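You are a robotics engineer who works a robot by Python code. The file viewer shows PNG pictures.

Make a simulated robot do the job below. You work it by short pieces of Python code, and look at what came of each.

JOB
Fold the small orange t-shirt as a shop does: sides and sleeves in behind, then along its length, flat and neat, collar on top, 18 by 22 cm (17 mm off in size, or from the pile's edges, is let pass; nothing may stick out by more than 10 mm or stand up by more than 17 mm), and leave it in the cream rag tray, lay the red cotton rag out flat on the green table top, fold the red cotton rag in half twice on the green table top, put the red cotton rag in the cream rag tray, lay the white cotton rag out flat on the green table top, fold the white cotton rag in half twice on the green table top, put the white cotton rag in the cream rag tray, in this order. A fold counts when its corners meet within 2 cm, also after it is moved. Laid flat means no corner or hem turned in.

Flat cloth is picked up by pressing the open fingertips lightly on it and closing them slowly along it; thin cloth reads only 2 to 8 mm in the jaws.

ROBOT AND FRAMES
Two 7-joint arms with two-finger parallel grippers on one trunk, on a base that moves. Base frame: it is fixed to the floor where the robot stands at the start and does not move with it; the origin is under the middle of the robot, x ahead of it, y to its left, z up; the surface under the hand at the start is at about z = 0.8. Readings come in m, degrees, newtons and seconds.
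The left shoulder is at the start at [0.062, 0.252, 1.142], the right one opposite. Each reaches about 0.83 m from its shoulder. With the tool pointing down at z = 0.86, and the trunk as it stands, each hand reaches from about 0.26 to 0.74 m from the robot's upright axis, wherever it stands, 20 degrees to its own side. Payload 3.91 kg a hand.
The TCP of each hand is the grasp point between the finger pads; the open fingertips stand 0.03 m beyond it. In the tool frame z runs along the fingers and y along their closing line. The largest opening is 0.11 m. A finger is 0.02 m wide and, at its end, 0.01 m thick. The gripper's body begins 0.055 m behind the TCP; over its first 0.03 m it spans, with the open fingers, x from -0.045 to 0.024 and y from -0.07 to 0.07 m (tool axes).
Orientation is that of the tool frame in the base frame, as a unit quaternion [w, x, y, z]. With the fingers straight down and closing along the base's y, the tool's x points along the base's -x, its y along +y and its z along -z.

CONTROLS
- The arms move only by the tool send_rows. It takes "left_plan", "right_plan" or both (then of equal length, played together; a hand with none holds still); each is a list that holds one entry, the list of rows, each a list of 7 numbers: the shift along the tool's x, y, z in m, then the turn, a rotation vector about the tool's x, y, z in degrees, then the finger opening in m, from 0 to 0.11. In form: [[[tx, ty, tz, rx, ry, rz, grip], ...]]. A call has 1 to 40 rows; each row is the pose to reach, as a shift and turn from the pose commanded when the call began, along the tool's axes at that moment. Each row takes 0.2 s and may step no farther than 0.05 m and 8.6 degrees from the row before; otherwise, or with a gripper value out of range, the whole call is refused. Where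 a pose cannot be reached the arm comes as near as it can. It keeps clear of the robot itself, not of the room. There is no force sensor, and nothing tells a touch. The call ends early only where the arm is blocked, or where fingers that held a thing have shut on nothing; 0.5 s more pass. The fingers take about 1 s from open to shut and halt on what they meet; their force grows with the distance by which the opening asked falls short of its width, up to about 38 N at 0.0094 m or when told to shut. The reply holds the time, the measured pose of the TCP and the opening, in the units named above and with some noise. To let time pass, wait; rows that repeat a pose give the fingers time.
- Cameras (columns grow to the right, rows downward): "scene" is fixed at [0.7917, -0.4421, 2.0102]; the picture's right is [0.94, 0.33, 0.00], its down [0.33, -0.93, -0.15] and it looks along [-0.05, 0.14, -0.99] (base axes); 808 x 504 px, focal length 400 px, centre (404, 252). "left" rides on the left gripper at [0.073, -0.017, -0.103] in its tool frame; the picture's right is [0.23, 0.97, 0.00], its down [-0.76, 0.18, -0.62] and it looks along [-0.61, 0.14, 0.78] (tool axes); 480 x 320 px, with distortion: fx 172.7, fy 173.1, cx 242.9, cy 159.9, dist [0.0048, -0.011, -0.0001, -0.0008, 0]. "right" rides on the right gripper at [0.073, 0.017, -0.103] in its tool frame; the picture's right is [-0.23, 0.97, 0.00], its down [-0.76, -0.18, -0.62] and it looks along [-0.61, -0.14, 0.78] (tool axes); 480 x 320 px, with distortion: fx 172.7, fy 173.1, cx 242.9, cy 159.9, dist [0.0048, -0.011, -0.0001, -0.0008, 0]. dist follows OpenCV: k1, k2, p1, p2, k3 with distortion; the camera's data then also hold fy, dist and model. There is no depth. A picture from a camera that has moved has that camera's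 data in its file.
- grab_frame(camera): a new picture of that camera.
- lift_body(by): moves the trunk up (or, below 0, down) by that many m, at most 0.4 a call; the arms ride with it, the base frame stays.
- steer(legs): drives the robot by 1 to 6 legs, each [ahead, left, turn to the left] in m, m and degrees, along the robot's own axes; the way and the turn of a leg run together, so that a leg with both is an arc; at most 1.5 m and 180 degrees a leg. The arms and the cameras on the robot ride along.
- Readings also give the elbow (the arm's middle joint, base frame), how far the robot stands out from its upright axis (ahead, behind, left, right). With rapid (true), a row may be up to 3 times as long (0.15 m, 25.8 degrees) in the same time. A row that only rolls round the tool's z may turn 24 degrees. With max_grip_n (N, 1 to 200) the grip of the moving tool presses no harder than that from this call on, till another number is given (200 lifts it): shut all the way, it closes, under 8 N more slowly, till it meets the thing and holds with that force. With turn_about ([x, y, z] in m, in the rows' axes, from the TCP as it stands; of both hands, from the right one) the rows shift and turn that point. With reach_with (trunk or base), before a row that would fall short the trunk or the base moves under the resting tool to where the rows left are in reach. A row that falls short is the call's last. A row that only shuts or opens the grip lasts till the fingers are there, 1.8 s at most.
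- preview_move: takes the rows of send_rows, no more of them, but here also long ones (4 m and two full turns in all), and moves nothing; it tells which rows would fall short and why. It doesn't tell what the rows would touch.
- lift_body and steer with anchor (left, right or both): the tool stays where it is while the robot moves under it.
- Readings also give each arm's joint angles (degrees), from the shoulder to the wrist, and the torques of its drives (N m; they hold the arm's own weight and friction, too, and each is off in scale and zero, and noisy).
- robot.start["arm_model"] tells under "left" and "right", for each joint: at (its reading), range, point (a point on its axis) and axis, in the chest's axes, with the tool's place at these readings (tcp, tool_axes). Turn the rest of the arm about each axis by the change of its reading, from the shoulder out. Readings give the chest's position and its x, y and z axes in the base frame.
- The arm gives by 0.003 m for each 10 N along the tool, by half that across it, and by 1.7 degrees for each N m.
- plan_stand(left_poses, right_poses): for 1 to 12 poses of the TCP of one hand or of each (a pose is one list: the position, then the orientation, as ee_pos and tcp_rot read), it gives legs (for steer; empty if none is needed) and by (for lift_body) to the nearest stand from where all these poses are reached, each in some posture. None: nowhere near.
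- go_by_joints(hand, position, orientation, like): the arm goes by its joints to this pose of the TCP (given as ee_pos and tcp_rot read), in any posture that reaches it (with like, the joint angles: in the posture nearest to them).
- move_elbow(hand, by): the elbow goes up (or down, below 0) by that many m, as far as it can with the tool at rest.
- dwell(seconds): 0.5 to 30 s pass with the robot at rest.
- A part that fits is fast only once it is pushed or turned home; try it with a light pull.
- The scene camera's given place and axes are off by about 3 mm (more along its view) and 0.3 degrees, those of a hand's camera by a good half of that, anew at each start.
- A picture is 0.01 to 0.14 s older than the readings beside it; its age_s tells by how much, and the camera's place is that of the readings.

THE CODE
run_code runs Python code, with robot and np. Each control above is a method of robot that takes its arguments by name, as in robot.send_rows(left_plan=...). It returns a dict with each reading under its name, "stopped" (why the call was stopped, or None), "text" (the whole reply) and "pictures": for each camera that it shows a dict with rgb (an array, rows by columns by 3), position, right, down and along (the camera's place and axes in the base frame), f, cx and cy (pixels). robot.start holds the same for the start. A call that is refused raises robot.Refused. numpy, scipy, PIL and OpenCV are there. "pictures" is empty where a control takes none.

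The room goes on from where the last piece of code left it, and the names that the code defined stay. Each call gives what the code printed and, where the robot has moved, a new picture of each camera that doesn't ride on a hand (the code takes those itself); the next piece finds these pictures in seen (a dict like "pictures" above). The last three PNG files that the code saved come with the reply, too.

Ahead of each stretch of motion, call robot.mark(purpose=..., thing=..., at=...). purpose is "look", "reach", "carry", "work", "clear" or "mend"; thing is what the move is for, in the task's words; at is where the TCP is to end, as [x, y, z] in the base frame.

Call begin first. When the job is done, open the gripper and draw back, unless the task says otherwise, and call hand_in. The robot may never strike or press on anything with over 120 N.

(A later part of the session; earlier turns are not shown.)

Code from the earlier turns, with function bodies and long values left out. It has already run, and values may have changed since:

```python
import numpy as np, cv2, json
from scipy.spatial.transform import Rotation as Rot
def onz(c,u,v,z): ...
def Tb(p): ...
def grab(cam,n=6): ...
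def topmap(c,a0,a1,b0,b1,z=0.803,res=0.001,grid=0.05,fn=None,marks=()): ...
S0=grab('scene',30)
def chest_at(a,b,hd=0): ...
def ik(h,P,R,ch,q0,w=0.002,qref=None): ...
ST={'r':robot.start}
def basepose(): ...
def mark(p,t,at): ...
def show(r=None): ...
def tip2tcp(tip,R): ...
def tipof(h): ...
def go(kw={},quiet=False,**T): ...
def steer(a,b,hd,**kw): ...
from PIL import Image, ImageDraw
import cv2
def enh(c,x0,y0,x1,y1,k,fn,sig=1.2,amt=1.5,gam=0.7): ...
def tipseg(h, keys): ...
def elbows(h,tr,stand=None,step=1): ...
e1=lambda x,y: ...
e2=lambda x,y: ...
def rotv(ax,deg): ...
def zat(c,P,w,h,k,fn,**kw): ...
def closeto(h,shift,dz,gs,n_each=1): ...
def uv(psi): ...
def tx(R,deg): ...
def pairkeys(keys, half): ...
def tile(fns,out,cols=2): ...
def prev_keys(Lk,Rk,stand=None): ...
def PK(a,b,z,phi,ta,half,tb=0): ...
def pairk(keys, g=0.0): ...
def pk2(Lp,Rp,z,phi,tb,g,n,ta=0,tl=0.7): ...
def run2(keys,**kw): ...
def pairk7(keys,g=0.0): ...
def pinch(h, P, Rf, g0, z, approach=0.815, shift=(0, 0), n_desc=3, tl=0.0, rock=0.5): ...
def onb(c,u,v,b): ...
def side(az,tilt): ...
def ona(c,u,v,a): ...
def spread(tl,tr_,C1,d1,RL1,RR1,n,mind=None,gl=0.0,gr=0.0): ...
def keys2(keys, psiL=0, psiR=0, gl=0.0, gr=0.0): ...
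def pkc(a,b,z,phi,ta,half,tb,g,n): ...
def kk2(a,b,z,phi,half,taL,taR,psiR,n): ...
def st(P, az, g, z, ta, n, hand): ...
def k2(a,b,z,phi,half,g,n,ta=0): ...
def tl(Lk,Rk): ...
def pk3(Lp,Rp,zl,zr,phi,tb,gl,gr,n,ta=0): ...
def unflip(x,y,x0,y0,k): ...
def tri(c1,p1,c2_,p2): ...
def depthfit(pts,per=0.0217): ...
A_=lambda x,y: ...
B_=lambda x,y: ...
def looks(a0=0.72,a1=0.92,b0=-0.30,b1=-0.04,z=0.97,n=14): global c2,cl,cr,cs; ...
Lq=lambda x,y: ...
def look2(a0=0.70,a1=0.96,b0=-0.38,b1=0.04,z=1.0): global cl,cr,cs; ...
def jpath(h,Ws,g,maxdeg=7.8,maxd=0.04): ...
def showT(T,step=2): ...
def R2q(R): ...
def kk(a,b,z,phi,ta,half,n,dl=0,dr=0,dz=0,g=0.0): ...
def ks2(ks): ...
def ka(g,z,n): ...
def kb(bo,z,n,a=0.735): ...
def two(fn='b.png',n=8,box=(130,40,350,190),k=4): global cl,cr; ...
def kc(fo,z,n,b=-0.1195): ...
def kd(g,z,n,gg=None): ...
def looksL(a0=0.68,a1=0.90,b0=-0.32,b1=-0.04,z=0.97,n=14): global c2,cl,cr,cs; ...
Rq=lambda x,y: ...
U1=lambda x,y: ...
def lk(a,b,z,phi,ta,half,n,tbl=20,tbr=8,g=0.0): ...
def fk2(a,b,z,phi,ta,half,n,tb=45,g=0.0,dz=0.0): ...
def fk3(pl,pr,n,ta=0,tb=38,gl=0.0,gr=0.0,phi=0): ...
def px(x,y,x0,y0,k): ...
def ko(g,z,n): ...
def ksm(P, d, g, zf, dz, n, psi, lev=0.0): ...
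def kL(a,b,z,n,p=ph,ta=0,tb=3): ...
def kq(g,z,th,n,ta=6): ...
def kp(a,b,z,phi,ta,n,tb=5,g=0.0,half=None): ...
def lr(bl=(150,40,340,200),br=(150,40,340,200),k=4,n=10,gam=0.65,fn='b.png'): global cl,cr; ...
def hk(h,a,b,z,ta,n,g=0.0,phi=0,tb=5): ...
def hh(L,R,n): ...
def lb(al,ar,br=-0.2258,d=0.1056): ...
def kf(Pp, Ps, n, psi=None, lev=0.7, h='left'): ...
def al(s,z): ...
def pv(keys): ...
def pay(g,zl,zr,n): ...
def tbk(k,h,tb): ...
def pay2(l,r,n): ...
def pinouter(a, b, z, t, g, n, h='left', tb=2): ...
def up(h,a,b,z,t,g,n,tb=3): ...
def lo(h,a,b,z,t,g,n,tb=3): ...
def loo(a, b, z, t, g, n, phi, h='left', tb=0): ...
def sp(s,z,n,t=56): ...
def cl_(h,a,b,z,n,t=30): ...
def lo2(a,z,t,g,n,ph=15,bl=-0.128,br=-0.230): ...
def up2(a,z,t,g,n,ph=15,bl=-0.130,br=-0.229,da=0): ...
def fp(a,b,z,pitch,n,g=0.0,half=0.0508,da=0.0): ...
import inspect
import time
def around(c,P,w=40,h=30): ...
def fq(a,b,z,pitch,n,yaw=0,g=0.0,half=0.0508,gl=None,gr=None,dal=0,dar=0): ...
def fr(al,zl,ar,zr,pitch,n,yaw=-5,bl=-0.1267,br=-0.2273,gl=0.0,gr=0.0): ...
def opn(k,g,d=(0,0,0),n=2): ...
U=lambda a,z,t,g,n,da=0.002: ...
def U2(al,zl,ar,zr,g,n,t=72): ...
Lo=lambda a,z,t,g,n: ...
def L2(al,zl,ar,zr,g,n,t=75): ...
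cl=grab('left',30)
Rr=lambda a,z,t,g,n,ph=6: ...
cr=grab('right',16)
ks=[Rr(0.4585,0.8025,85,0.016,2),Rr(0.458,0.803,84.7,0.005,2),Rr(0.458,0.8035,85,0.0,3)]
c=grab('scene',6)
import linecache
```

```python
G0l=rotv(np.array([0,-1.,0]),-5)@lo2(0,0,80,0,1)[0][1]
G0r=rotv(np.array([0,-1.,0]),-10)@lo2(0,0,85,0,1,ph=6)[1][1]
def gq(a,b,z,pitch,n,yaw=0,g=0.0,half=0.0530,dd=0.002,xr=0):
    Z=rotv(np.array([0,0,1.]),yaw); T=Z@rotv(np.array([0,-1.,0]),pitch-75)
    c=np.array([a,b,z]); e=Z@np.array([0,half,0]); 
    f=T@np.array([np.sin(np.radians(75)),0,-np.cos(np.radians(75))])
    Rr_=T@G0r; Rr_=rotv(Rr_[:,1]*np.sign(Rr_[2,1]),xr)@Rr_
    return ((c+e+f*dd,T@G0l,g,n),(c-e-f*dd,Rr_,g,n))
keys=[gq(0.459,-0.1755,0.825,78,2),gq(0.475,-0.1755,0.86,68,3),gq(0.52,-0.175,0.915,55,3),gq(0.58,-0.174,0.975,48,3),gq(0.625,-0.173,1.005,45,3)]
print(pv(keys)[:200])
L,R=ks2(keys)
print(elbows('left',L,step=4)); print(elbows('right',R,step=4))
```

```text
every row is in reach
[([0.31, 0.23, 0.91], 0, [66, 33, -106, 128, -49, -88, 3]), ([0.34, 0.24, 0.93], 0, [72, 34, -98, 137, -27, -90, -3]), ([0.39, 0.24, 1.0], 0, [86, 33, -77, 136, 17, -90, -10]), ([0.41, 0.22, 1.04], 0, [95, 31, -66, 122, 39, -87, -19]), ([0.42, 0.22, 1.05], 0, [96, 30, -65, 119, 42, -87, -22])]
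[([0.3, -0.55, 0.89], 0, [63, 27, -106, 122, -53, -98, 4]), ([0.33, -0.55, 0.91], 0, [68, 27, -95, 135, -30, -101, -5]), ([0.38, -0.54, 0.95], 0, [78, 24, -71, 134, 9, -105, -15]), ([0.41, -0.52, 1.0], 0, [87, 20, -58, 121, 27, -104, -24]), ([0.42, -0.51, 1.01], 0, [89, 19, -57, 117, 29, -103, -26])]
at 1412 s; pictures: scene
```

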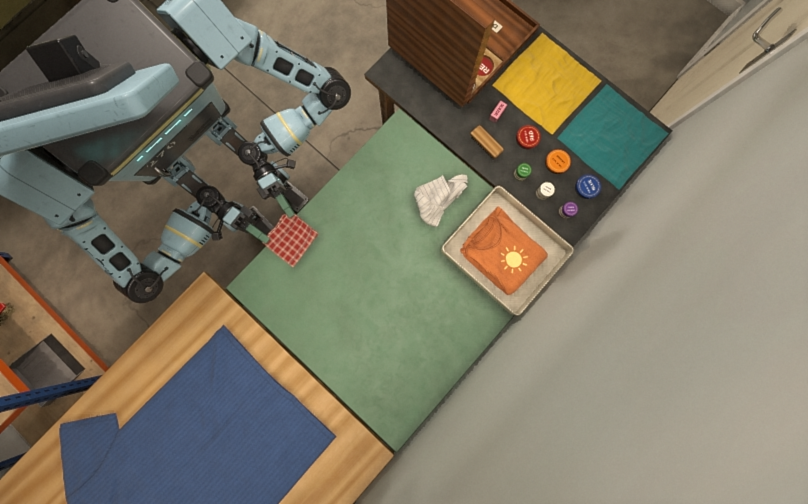

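```python
def keypath(k0,keys,i):
    out=[]; P0,R0_=k0[i][0],k0[i][1]
    for k in keys:
        P,R,g,n=k[i]
        rv=Rot.from_matrix(R@R0_.T).as_rotvec()
        for j in range(1,n+1):
            t=j/n; Rt=Rot.from_rotvec(rv*t).as_matrix()@R0_; out.append([tip2tcp(P0+(P-P0)*t,Rt),Rt,g])
        P0,R0_=P,R
    return out
def simq(h,q,stand,tr,step=2):
    ch=chest_at(*stand); out=[]
    for j,(p,R,g) in enumerate(tr):
        q,err,deg,pts=ik(h,p,R,ch,q)
        if j%step==0 or j==len(tr)-1: out.append((np.round(pts[3],2).tolist(),round(err*1000),np.round(q).astype(int).tolist()))
    return q,out
keysL=keys
stand=(0.282,-0.04,14.1)
d=0.625-0.066
k0=gq(stand[0]+d*np.cos(np.radians(14.4)),stand[1]+d*np.sin(np.radians(14.4)),1.005,45,1,yaw=14.4)
keysT2=[gq(0.92,0.155,1.005,50,3,10),gq(1.0,0.20,0.998,56,4,4),gq(1.065,0.21,0.975,60,3,2),gq(1.08,0.21,0.952,60,2,2),gq(1.06,0.21,0.93,58,2,2),gq(1.02,0.21,0.89,54,3,2),gq(0.99,0.21,0.858,50,3,2),gq(0.98,0.21,0.845,48,2,2)]
for i,h in enumerate(('left','right')):
    q,_=simq(h,np.array(ST['r'][h+'_joint angles']),tuple(basepose()),(L,R)[i])
    q,o=simq(h,q,stand,keypath(k0,keysT2,i))
    for e in o: print(h,e)
```

```text
left ([0.52, 0.43, 1.05], 0, [97, 31, -65, 113, 42, -80, -28])
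left ([0.52, 0.43, 1.06], 0, [97, 31, -64, 98, 44, -67, -40])
left ([0.53, 0.43, 1.06], 0, [98, 30, -64, 88, 48, -58, -51])
left ([0.54, 0.41, 1.06], 0, [99, 27, -64, 75, 54, -48, -64])
left ([0.56, 0.38, 1.06], 0, [99, 20, -63, 58, 60, -40, -77])
left ([0.58, 0.34, 1.06], 0, [100, 13, -61, 43, 68, -35, -92])
left ([0.58, 0.34, 1.05], 0, [98, 12, -61, 41, 68, -34, -93])
left ([0.56, 0.36, 1.04], 0, [95, 17, -63, 50, 63, -35, -86])
left ([0.55, 0.38, 1.02], 0, [92, 21, -64, 58, 60, -37, -79])
left ([0.54, 0.39, 1.01], 0, [90, 23, -64, 63, 58, -39, -76])
left ([0.53, 0.4, 1.01], 0, [88, 24, -65, 65, 58, -41, -75])
left ([0.53, 0.4, 1.0], 0, [88, 25, -65, 66, 58, -41, -74])
right ([0.71, -0.27, 1.01], 0, [90, 17, -58, 110, 27, -99, -27])
right ([0.72, -0.23, 1.03], 0, [94, 11, -60, 93, 22, -90, -29])
right ([0.71, -0.2, 1.04], 0, [96, 6, -62, 81, 17, -84, -28])
right ([0.71, -0.17, 1.05], 0, [98, 0, -63, 67, 13, -77, -26])
right ([0.7, -0.14, 1.06], 0, [100, -4, -64, 52, 10, -66, -26])
right ([0.69, -0.11, 1.07], 0, [101, -10, -65, 36, 9, -56, -25])
right ([0.69, -0.11, 1.06], 0, [100, -10, -65, 35, 9, -54, -25])
right ([0.69, -0.13, 1.04], 0, [96, -8, -66, 43, 8, -59, -23])
right ([0.69, -0.14, 1.02], 0, [93, -6, -66, 50, 8, -64, -21])
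right ([0.68, -0.14, 1.01], 0, [90, -5, -67, 53, 9, -66, -21])
right ([0.68, -0.15, 1.0], 0, [88, -4, -67, 55, 10, -68, -20])
right ([0.68, -0.15, 1.0], 0, [88, -4, -67, 56, 10, -68, -20])
at 1412 s; pictures: none, as the robot has not moved
```

```python
mark('carry','red cotton rag',(0.96,0.21,0.865))
run2(keysL); show(); time.sleep(1.5)
lr((170,50,310,180),(170,50,310,180),6,12,gam=0.55)
c=grab('scene',6); topmap(c,0.50,0.75,-0.30,-0.05,z=0.95,res=0.0004,fn='a.png')
```

```text
left t 1415.7 tip [ 0.6263 -0.1199  1.0045] err mm [-0.2  0.2  0.8] deg [ 0.1 -0.3 -0.3] open 0.0031 q [ 96  30 -66 119  41 -86 -22] tq [17.3, 0.53, 7.34, 2.2]
right t 1415.7 tip [ 0.6238 -0.2257  1.0069] err mm [0.2 0.1 0.4] deg [ 0.4 -0.1  0.1] open 0.0029 q [  88   20  -57  117   29 -102  -25] tq [13.09, -0.24, 6.69, 1.65]
t 1415.7 stopped None base [ 0.066 -0.173 -0.3  ] chest [ 0.11  -0.173  1.155]
  left [ 0.6061 -0.1122  1.0253] z [ 0.67 -0.26 -0.69] x [ 0.22  0.97 -0.15] open 0.0031 q [95.7, 30.2, -65.5, 119.0, 40.9, -86.1, -21.5] elb [0.42 0.22 1.05]
  right [ 0.6027 -0.229   1.0279] z [ 0.7   0.11 -0.7 ] x [ 0.08 -0.99 -0.07] open 0.0029 q [88.1, 19.7, -57.3, 117.3, 29.3, -102.4, -25.1] elb [ 0.42 -0.51  1.01]
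cams [ 0.5402 -0.0152  1.0749] [ 0.5244 -0.3125  1.0822]
at 1417 s; pictures: scene, b.png, a.png
```

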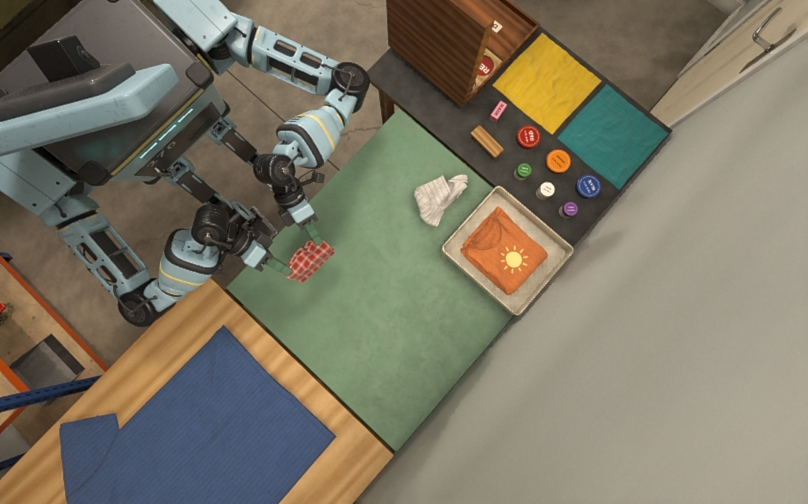

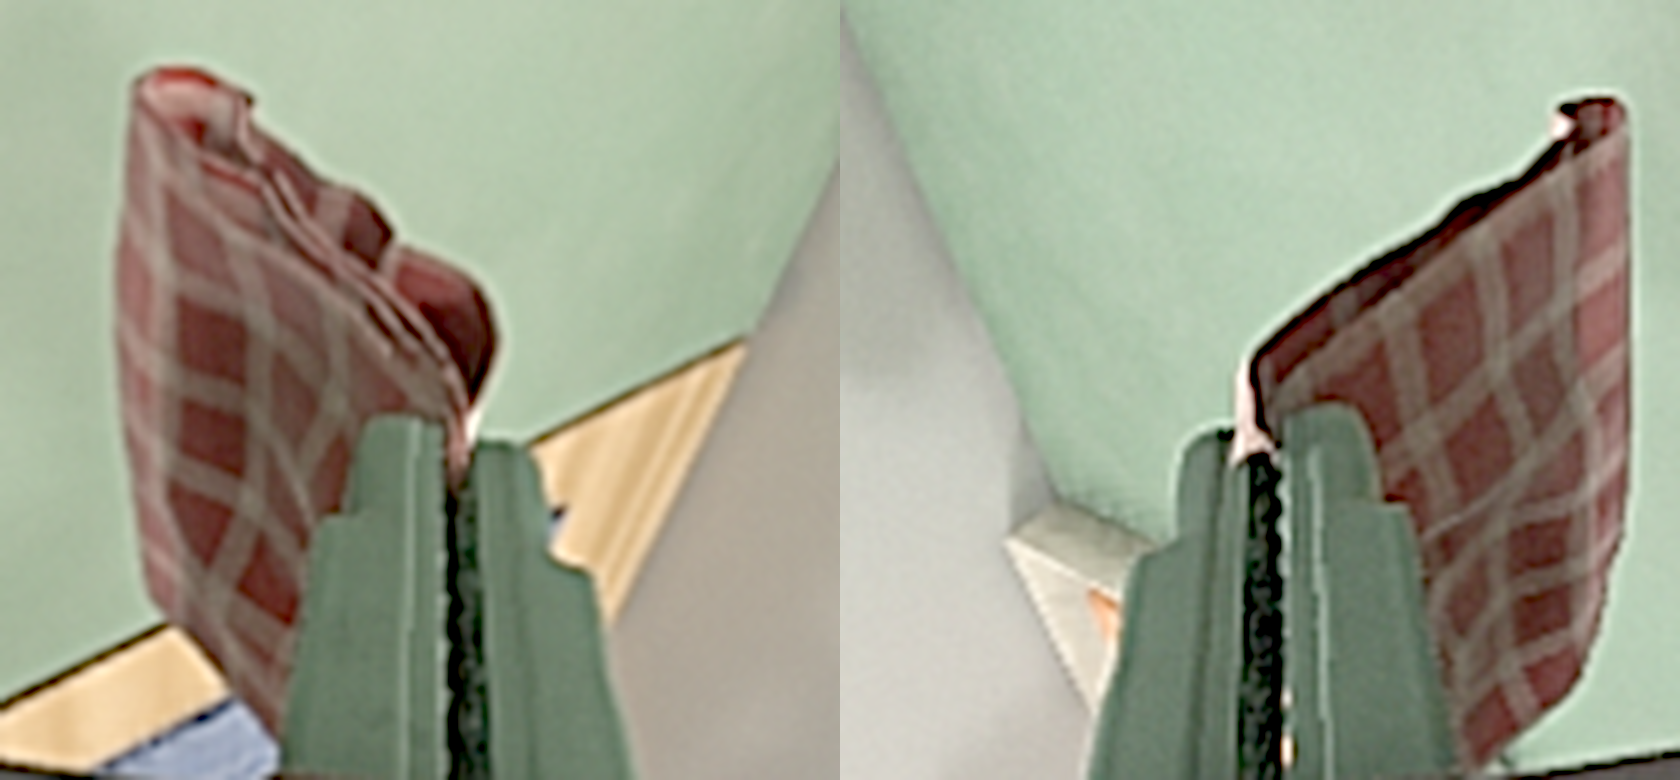

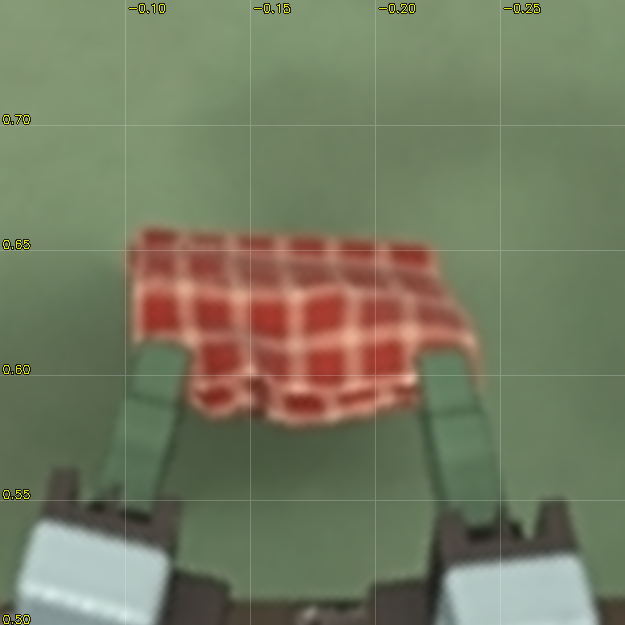

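```python
print(tri(cl,(198.3,61.7),cr,(293,162)),tri(cl,(195.5,151),cr,(296.7,66.7)))
steer(0.282,-0.04,14.1)
print(tipof('left'),tipof('right'))
print(pv(keysT2)[:300])
```

```text
(array([ 0.6341, -0.1017,  0.9186]), np.float64(0.003)) (array([ 0.628 , -0.244 ,  0.9136]), np.float64(0.0002))
['stands out: [0.57, 0.29, 0.47, 0.41]']
t 1422.5 stopped None base [ 0.282 -0.041 14.1  ] chest [ 0.324 -0.031  1.156]
  left [0.7888 0.1527 1.0251] z [ 0.71 -0.08 -0.7 ] x [-0.03  0.99 -0.15] open 0.0031 q [95.8, 30.2, -65.3, 118.7, 41.6, -86.3, -21.7] elb [0.52 0.43 1.05]
  right [0.8144 0.0382 1.0279] z [ 0.65  0.28 -0.7 ] x [ 0.33 -0.94 -0.07] open 0.0029 q [88.2, 19.6, -57.4, 117.2, 29.3, -102.6, -25.2] elb [ 0.71 -0.28  1.01]
[0.8101 0.1503 1.004 ] [0.8341 0.0466 1.0068]
every row is in reach
at 1423 s; pictures: scene
```

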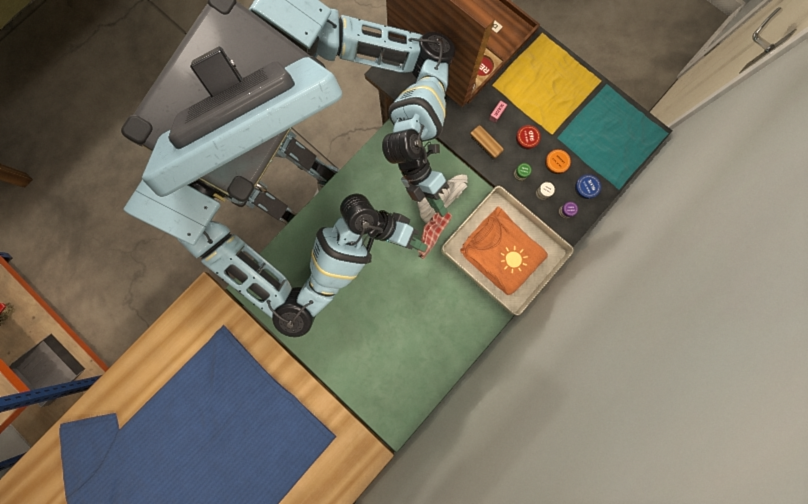

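```python
bT=0.215
keysT2=[gq(0.92,0.155,1.0,50,3,10),gq(1.0,0.205,0.99,55,4,4),gq(1.065,bT,0.968,57,3,1),gq(1.083,bT,0.948,57,2,0),gq(1.074,bT,0.930,56,2,0),gq(1.045,bT,0.912,55,2,0),gq(1.015,bT,0.887,53,2,0),gq(0.992,bT,0.862,50,2,0)]
t=pv(keysT2); print(t[:200])
L,R=ks2(keysT2); print([e[0] for e in elbows('left',L,step=3)])
if 'every row' in t:
    run2(keysT2); show()
    c=grab('scene',8); topmap(c,0.85,1.16,0.08,0.39,z=0.835,res=0.0004,fn='a.png')
    lr((170,50,340,190),(140,50,310,190),5,12,gam=0.6)
```

```text
right hand would fall short: row 12, 13, 14 (row 12: the arm would meet the robot's body; short by 0.01 m and 0.0 degrees; the last pose is in reach with the trunk moved by -0.1 m; with reach_with the
[[0.52, 0.43, 1.05], [0.52, 0.43, 1.06], [0.54, 0.41, 1.06], [0.58, 0.34, 1.07], [0.6, 0.3, 1.07], [0.57, 0.35, 1.03], [0.54, 0.38, 1.01], [0.53, 0.39, 1.0]]
at 1423 s; pictures: scene
```

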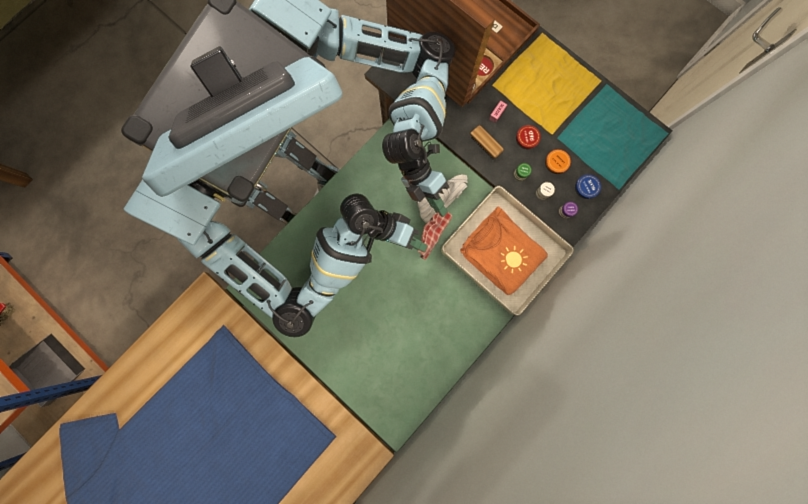

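```python
bT=0.212
keysT2=[gq(0.92,0.155,1.0,50,3,10),gq(1.0,0.20,0.99,56,4,5),gq(1.062,bT,0.968,60,3,2),gq(1.078,bT,0.948,60,2,2),gq(1.072,bT,0.930,59,2,2),gq(1.044,bT,0.912,56,2,2),gq(1.014,bT,0.887,53,2,1),gq(0.991,bT,0.862,50,2,1)]
t=pv(keysT2); print(t[:200])
if 'every row' in t:
    run2(keysT2); show()
    c=grab('scene',8); topmap(c,0.85,1.16,0.08,0.39,z=0.835,res=0.0004,fn='a.png')
    lr((170,50,340,190),(140,50,310,190),5,12,gam=0.6)
```

```text
every row is in reach
left t 1427.8 tip [0.9918 0.2648 0.8602] err mm [ 0.2 -0.3 -0.5] deg [0.1 0.1 0.1] open 0.0031 q [ 90  24 -68  62  62 -38 -78] tq [22.67, 1.51, 6.61, 3.51]
right t 1427.8 tip [0.9906 0.1591 0.863 ] err mm [ 0.3  0.  -0.2] deg [0.1 0.2 0.1] open 0.0029 q [ 89  -6 -66  53   9 -67 -20] tq [16.23, -4.48, 4.7, 2.92]
t 1427.8 stopped None base [ 0.282 -0.041 14.1  ] chest [ 0.324 -0.031  1.156]
  left [0.9698 0.272  0.8793] z [ 0.73 -0.24 -0.64] x [ 0.21  0.97 -0.13] open 0.0031 q [90.1, 24.0, -67.5, 62.2, 62.4, -38.3, -77.9] elb [0.53 0.4  1.02]
  right [0.9679 0.1555 0.8823] z [ 0.76  0.12 -0.64] x [ 0.1  -0.99 -0.06] open 0.0029 q [88.8, -5.7, -66.2, 52.7, 8.8, -67.2, -20.1] elb [ 0.68 -0.14  1.01]
cams [0.8976 0.3675 0.9228] [0.8874 0.0708 0.9308]
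at 1428 s; pictures: scene, a.png, b.png
```

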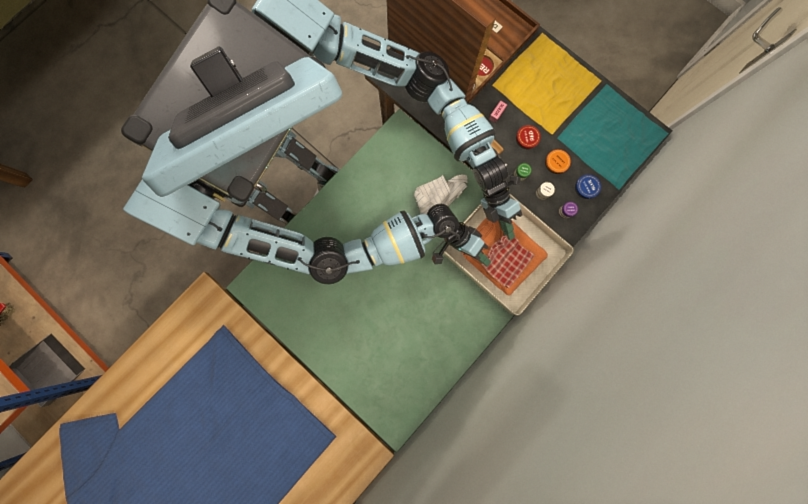

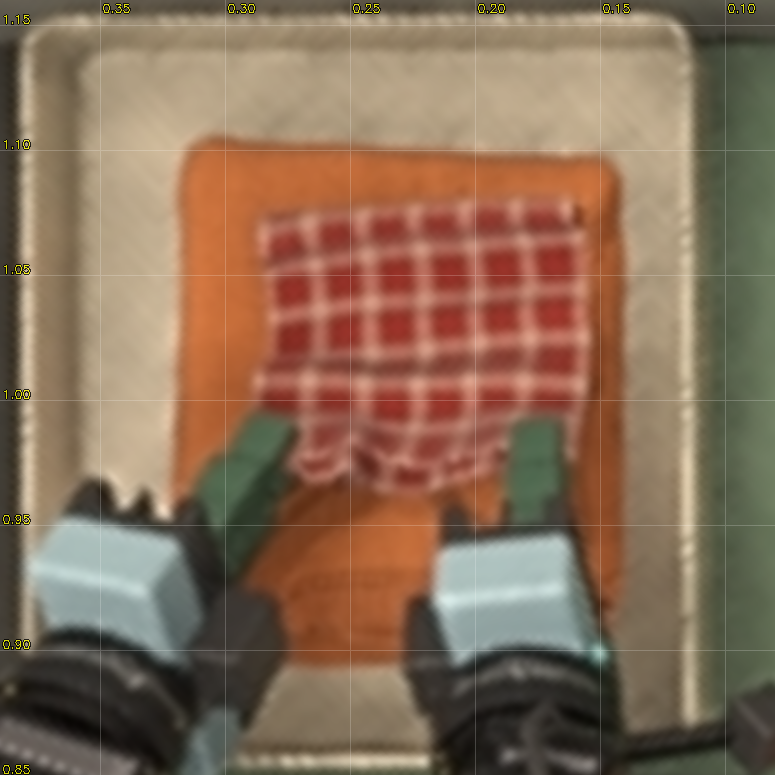

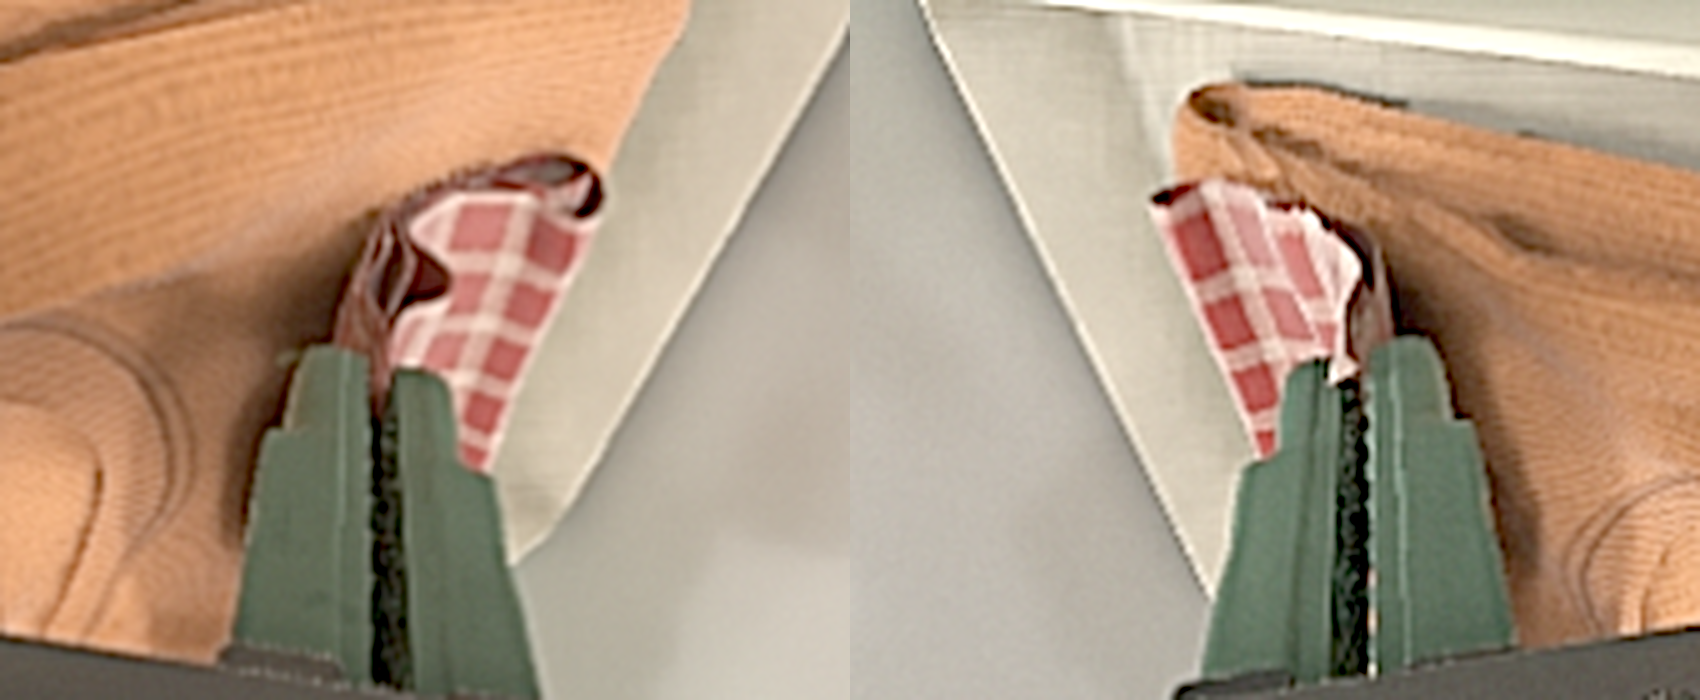

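```python
print('hem contact',[onb(cl,170+390/5,50+207/5,b) for b in (0.275,0.28,0.285)])
print('crease contact',[onb(cr,140+(1345-850)/5,50+217/5,b) for b in (0.145,0.15,0.155)])
ims=[]
for z in (0.820,0.826,0.832):
    a=topmap(cl,0.89,1.0,0.13,0.33,z,0.0005,0); b=topmap(cr,0.89,1.0,0.13,0.33,z,0.0005,0)
    ga=cv2.cvtColor(a,cv2.COLOR_RGB2GRAY).astype(float); gb=cv2.cvtColor(b,cv2.COLOR_RGB2GRAY).astype(float)
    hp=lambda g:np.clip(128+8*(cv2.GaussianBlur(g,(0,0),1.2)-cv2.GaussianBlur(g,(0,0),6)),0,255).astype(np.uint8)
    ims.append(np.dstack([hp(ga),hp(gb),hp(gb)]))
Image.fromarray(cv2.resize(np.vstack(ims),None,fx=1.7,fy=1.7)).save('p.png')
```

```text
hem contact [array([1.0267, 0.275 , 0.8304]), array([1.0198, 0.28  , 0.8354]), array([1.0128, 0.285 , 0.8404])]
crease contact [array([1.0253, 0.145 , 0.8331]), array([1.0346, 0.15  , 0.8265]), array([1.0439, 0.155 , 0.8199])]
at 1428 s; pictures: p.png
```

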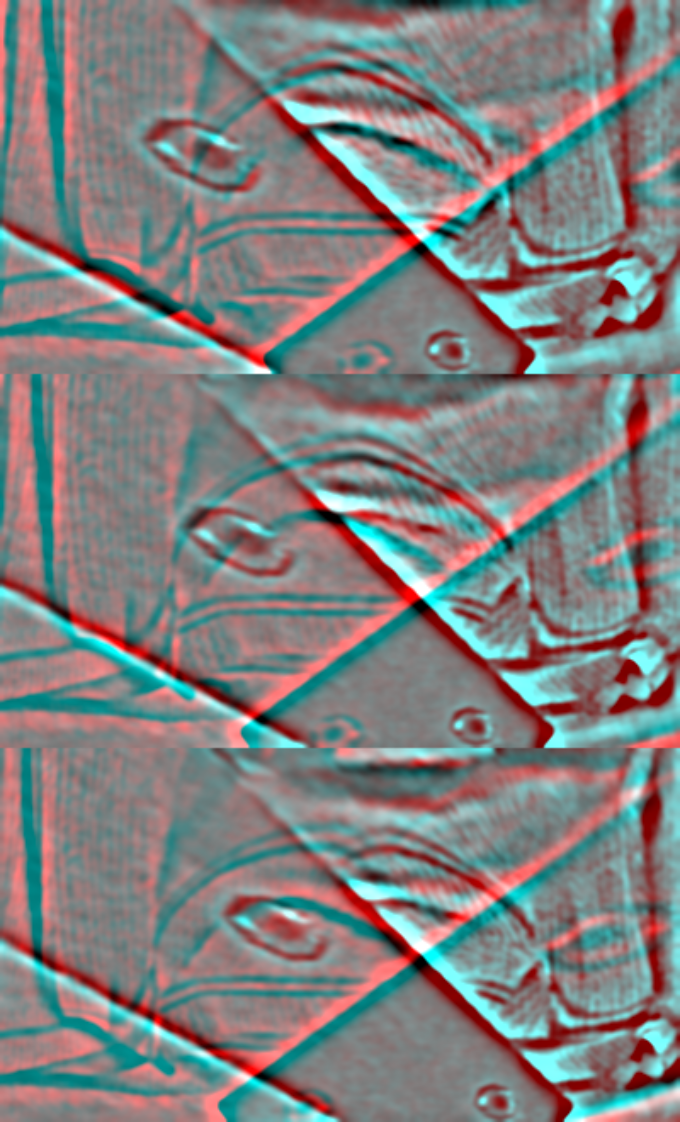

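```python
k1=gq(0.976,bT,0.8425,39,2,1)
k1=((k1[0][0]+[0,0,0.001],)+k1[0][1:],(k1[1][0]+[0.002,0,-0.001],)+k1[1][1:])
keys=[gq(0.982,bT,0.852,44,2,1),k1]
t=pv(keys); print(t[:200])
def lowpts(k):
    out=[]
    for P,R,g,n in k:
        T=P-0.085*R[:,2]
        c=[T+x*R[:,0]+y*R[:,1] for x in(-0.045,0.024) for y in(-0.07,0.07)]
        out.append(np.round(sorted(c,key=lambda p:p[2])[:2],3).tolist())
    return out
print(lowpts(k1))
if 'every row' in t:
    run2(keys); show()
    c=grab('scene',8); topmap(c,0.85,1.16,0.08,0.39,z=0.835,res=0.0004,fn='a.png')
    lr((170,50,340,190),(140,50,310,190),5,12,gam=0.6)
```

```text
every row is in reach
[[[0.875, 0.311, 0.859], [0.863, 0.245, 0.871]], [[0.872, 0.124, 0.863], [0.866, 0.192, 0.868]]]
left t 1428.9 tip [0.9771 0.2652 0.8425] err mm [0.7 0.1 0.6] deg [ 0.1 -0.1  0. ] open 0.0031 q [ 92  22 -68  57  69 -48 -81] tq [22.75, 1.39, 6.18, 3.86]
right t 1428.9 tip [0.9776 0.1592 0.8426] err mm [-0.1  0.2 -0.5] deg [0.  0.1 0.2] open 0.0029 q [ 90  -8 -62  47  18 -69 -27] tq [16.89, -4.83, 4.43, 3.28]
t 1428.9 stopped None base [ 0.282 -0.041 14.1  ] chest [ 0.324 -0.031  1.156]
  left [0.9591 0.2724 0.8654] z [ 0.6  -0.24 -0.76] x [ 0.18  0.97 -0.17] open 0.0031 q [92.4, 21.7, -67.9, 57.3, 68.8, -48.5, -80.9] elb [0.54 0.39 1.03]
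  right [0.9589 0.1557 0.8658] z [ 0.62  0.12 -0.77] x [ 0.09 -0.99 -0.08] open 0.0029 q [89.6, -8.0, -62.0, 47.4, 18.0, -69.2, -26.9] elb [ 0.67 -0.13  1.02]
cams [0.8961 0.3682 0.9211] [0.889  0.0714 0.9292]
at 1429 s; pictures: scene, a.png, b.png
```

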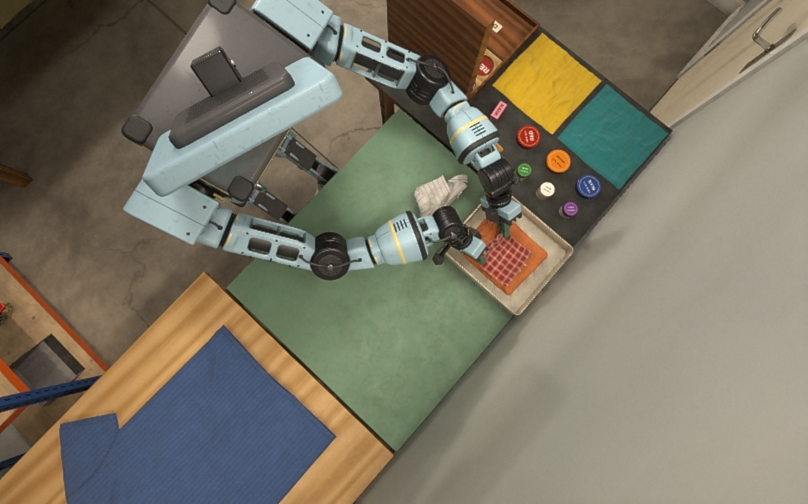

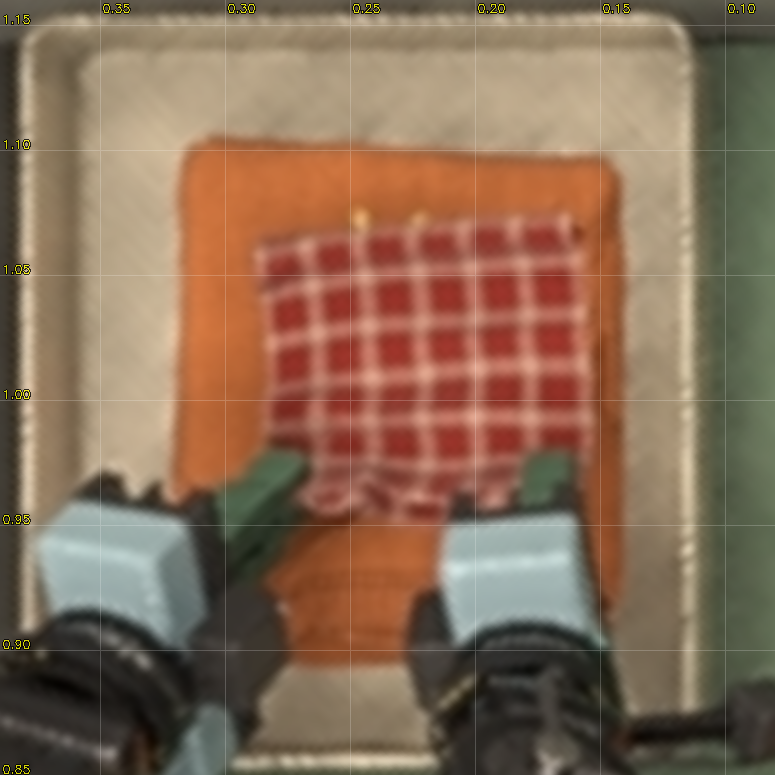

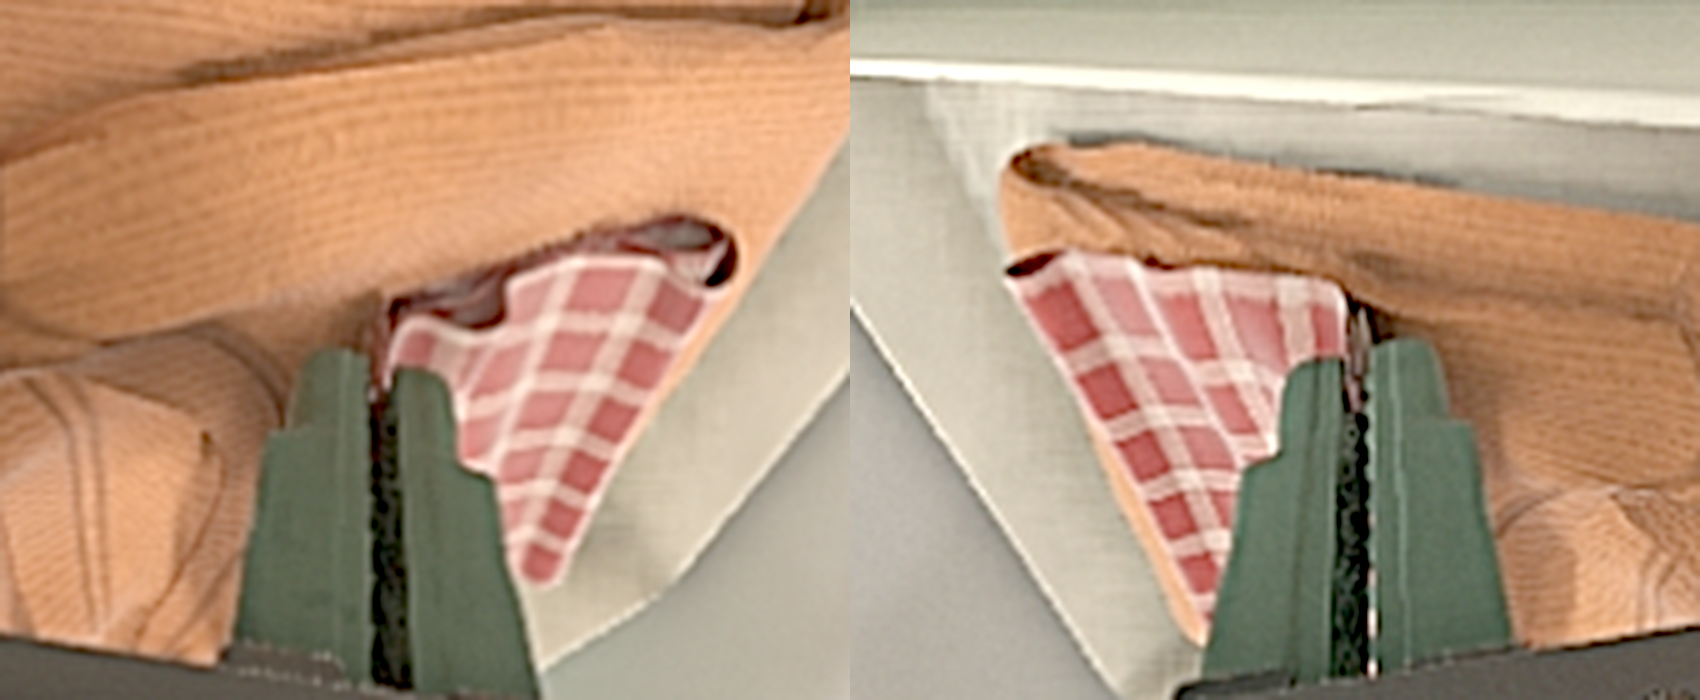

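```python
mark('clear','red cotton rag',(0.94,0.212,0.885))
keys=[opn(k1,0.012,n=2),opn(k1,0.04,n=3),opn(k1,0.04,(-0.012,0,0.0),2),opn(k1,0.04,(-0.030,0,0.002),2),opn(k1,0.04,(-0.045,0,0.014),2)]
for k in keys: print(lowpts(k))
t=pv(keys); print(t[:200])
if 'every row' in t:
    run2(keys); show(); time.sleep(0.8)
    c=grab('scene',8); topmap(c,0.85,1.16,0.08,0.39,z=0.835,res=0.0004,fn='a.png')
    lr((180,60,330,190),(150,60,300,190),6,16,gam=0.6)
```

```text
[[[0.88, 0.311, 0.863], [0.867, 0.244, 0.874]], [[0.877, 0.124, 0.867], [0.871, 0.192, 0.872]]]
[[[0.891, 0.311, 0.872], [0.878, 0.244, 0.883]], [[0.888, 0.124, 0.875], [0.882, 0.193, 0.881]]]
[[[0.879, 0.311, 0.872], [0.866, 0.244, 0.883]], [[0.876, 0.124, 0.875], [0.87, 0.193, 0.881]]]
[[[0.861, 0.311, 0.874], [0.848, 0.244, 0.885]], [[0.858, 0.124, 0.877], [0.852, 0.193, 0.883]]]
[[[0.846, 0.311, 0.886], [0.833, 0.244, 0.897]], [[0.843, 0.124, 0.889], [0.837, 0.193, 0.895]]]
every row is in reach
left t 1431.6 tip [0.947  0.2647 0.8681] err mm [-0.   0.3 -0.3] deg [ 0.1 -0.1  0. ] open 0.0403 q [ 92  28 -68  71  65 -52 -73] tq [21.46, 1.69, 7.26, 3.39]
right t 1431.6 tip [0.9488 0.1591 0.8688] err mm [ 0.6 -0.2 -0.8] deg [-0.2  0.  -0.2] open 0.0398 q [ 88  -5 -62  60  17 -78 -24] tq [16.07, -3.94, 4.77, 3.81]
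t 1431.6 stopped None base [ 0.282 -0.041 14.1  ] chest [ 0.324 -0.031  1.156]
  left [0.929 0.272 0.891] z [ 0.6  -0.24 -0.76] x [ 0.18  0.97 -0.17] open 0.0403 q [91.9, 28.3, -67.5, 71.1, 65.2, -52.4, -72.6] elb [0.52 0.42 1.03]
  right [0.9301 0.1558 0.892 ] z [ 0.62  0.11 -0.77] x [ 0.09 -0.99 -0.07] open 0.0398 q [88.4, -5.3, -61.6, 59.6, 17.0, -78.5, -24.2] elb [ 0.68 -0.14  1.01]
cams [0.866  0.3674 0.9468] [0.8596 0.0722 0.9557]
at 1432 s; pictures: scene, a.png, b.png
```

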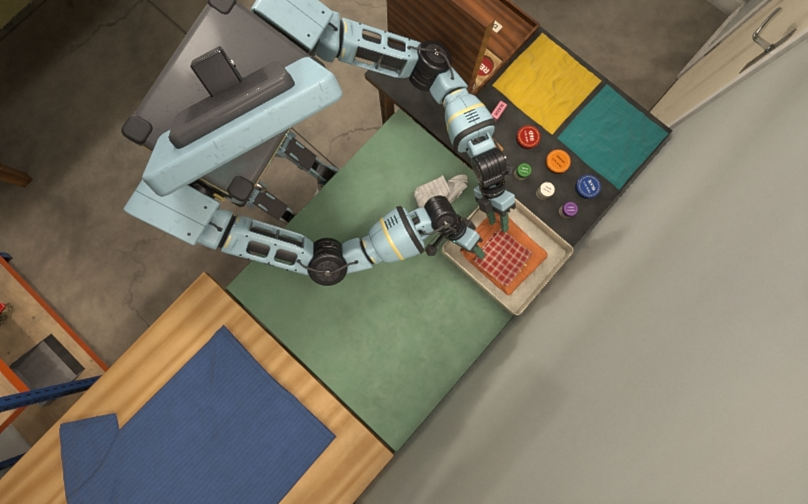

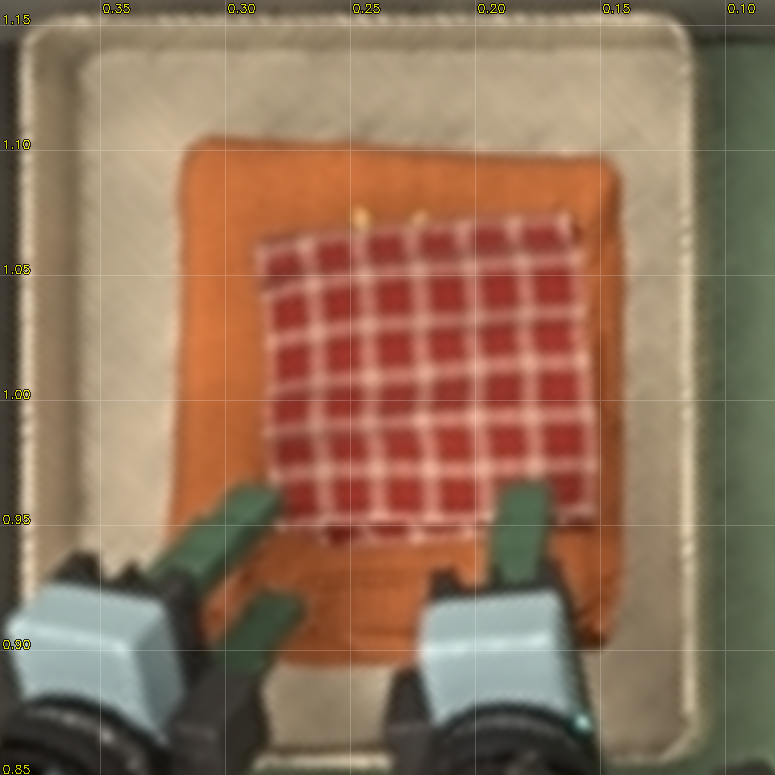

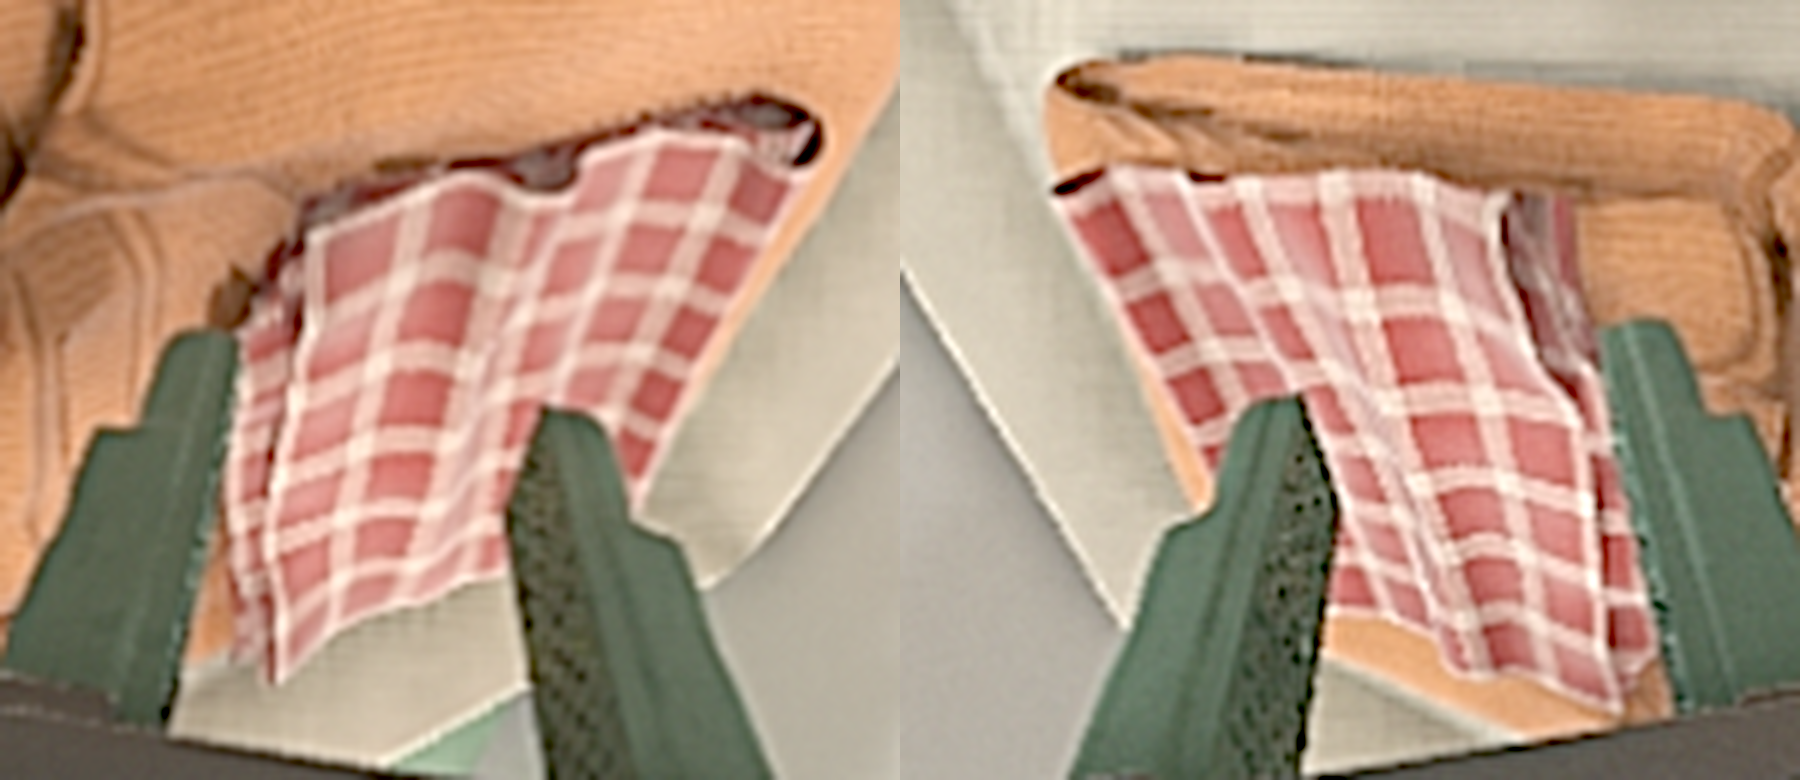

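```python
cl=grab('left',40); cr=grab('right',40)
enh(cl,208,80,258,130,16,'l.png',gam=0.5); enh(cr,238,145,288,195,16,'r.png',gam=0.5); tile(['l.png','r.png'],'b.png')
topmap(cl,0.925,1.0,0.235,0.31,0.830,0.0001,0.01,'a.png')
```

```text
at 1432 s; pictures: b.png, a.png
```

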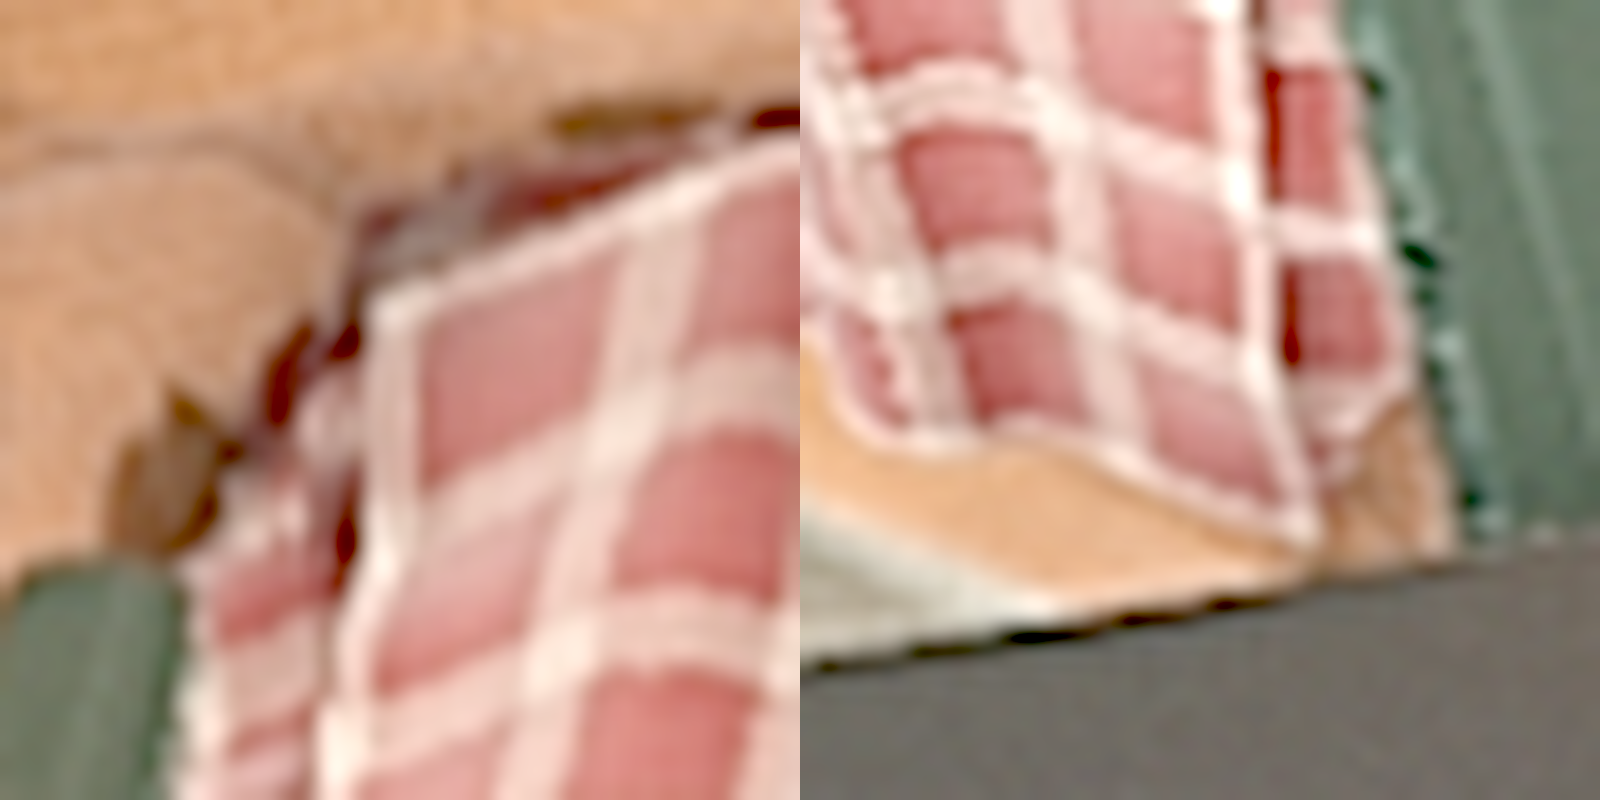

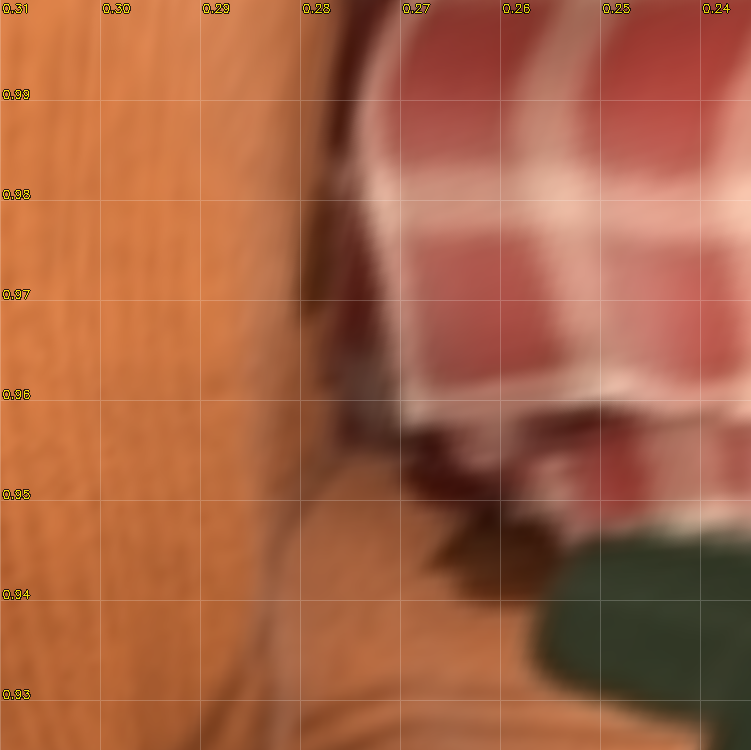

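```python
pl=lambda x,y:(208+x/16-0.5,80+y/16-0.5); pr=lambda x,y:(238+(x-800)/16-0.5,145+y/16-0.5)
print('A',tri(cl,pl(378,298),cr,pr(1312,542)))
print('B?',tri(cl,pl(325,385),cr,pr(1335,478)))
print('B bend',tri(cl,pl(195,565),cr,pr(1410,385)), tri(cl,pl(235,490),cr,pr(1352,452)))
for z in (0.825,0.83): print('C',Tb(onz(cl,*pl(365,220),z)).round(4),'D',Tb(onz(cl,*pl(300,335),z)).round(4))
```

```text
A (array([0.9567, 0.2711, 0.8318]), np.float64(0.0009))
B? (array([0.9553, 0.2638, 0.8294]), np.float64(0.0004))
B bend (array([0.9483, 0.2503, 0.827 ]), np.float64(0.0002)) (array([0.9509, 0.2572, 0.8298]), np.float64(0.0033))
C [0.9596 0.2716 0.825 ] D [0.9559 0.2644 0.825 ]
C [0.9558 0.2755 0.83  ] D [0.9522 0.2686 0.83  ]
at 1432 s; pictures: none, as the robot has not moved
```

```python
topmap(S0,0.62,0.88,0.10,0.38,z=0.81,res=0.0003,fn='a.png')
```

```text
at 1432 s; pictures: a.png
```

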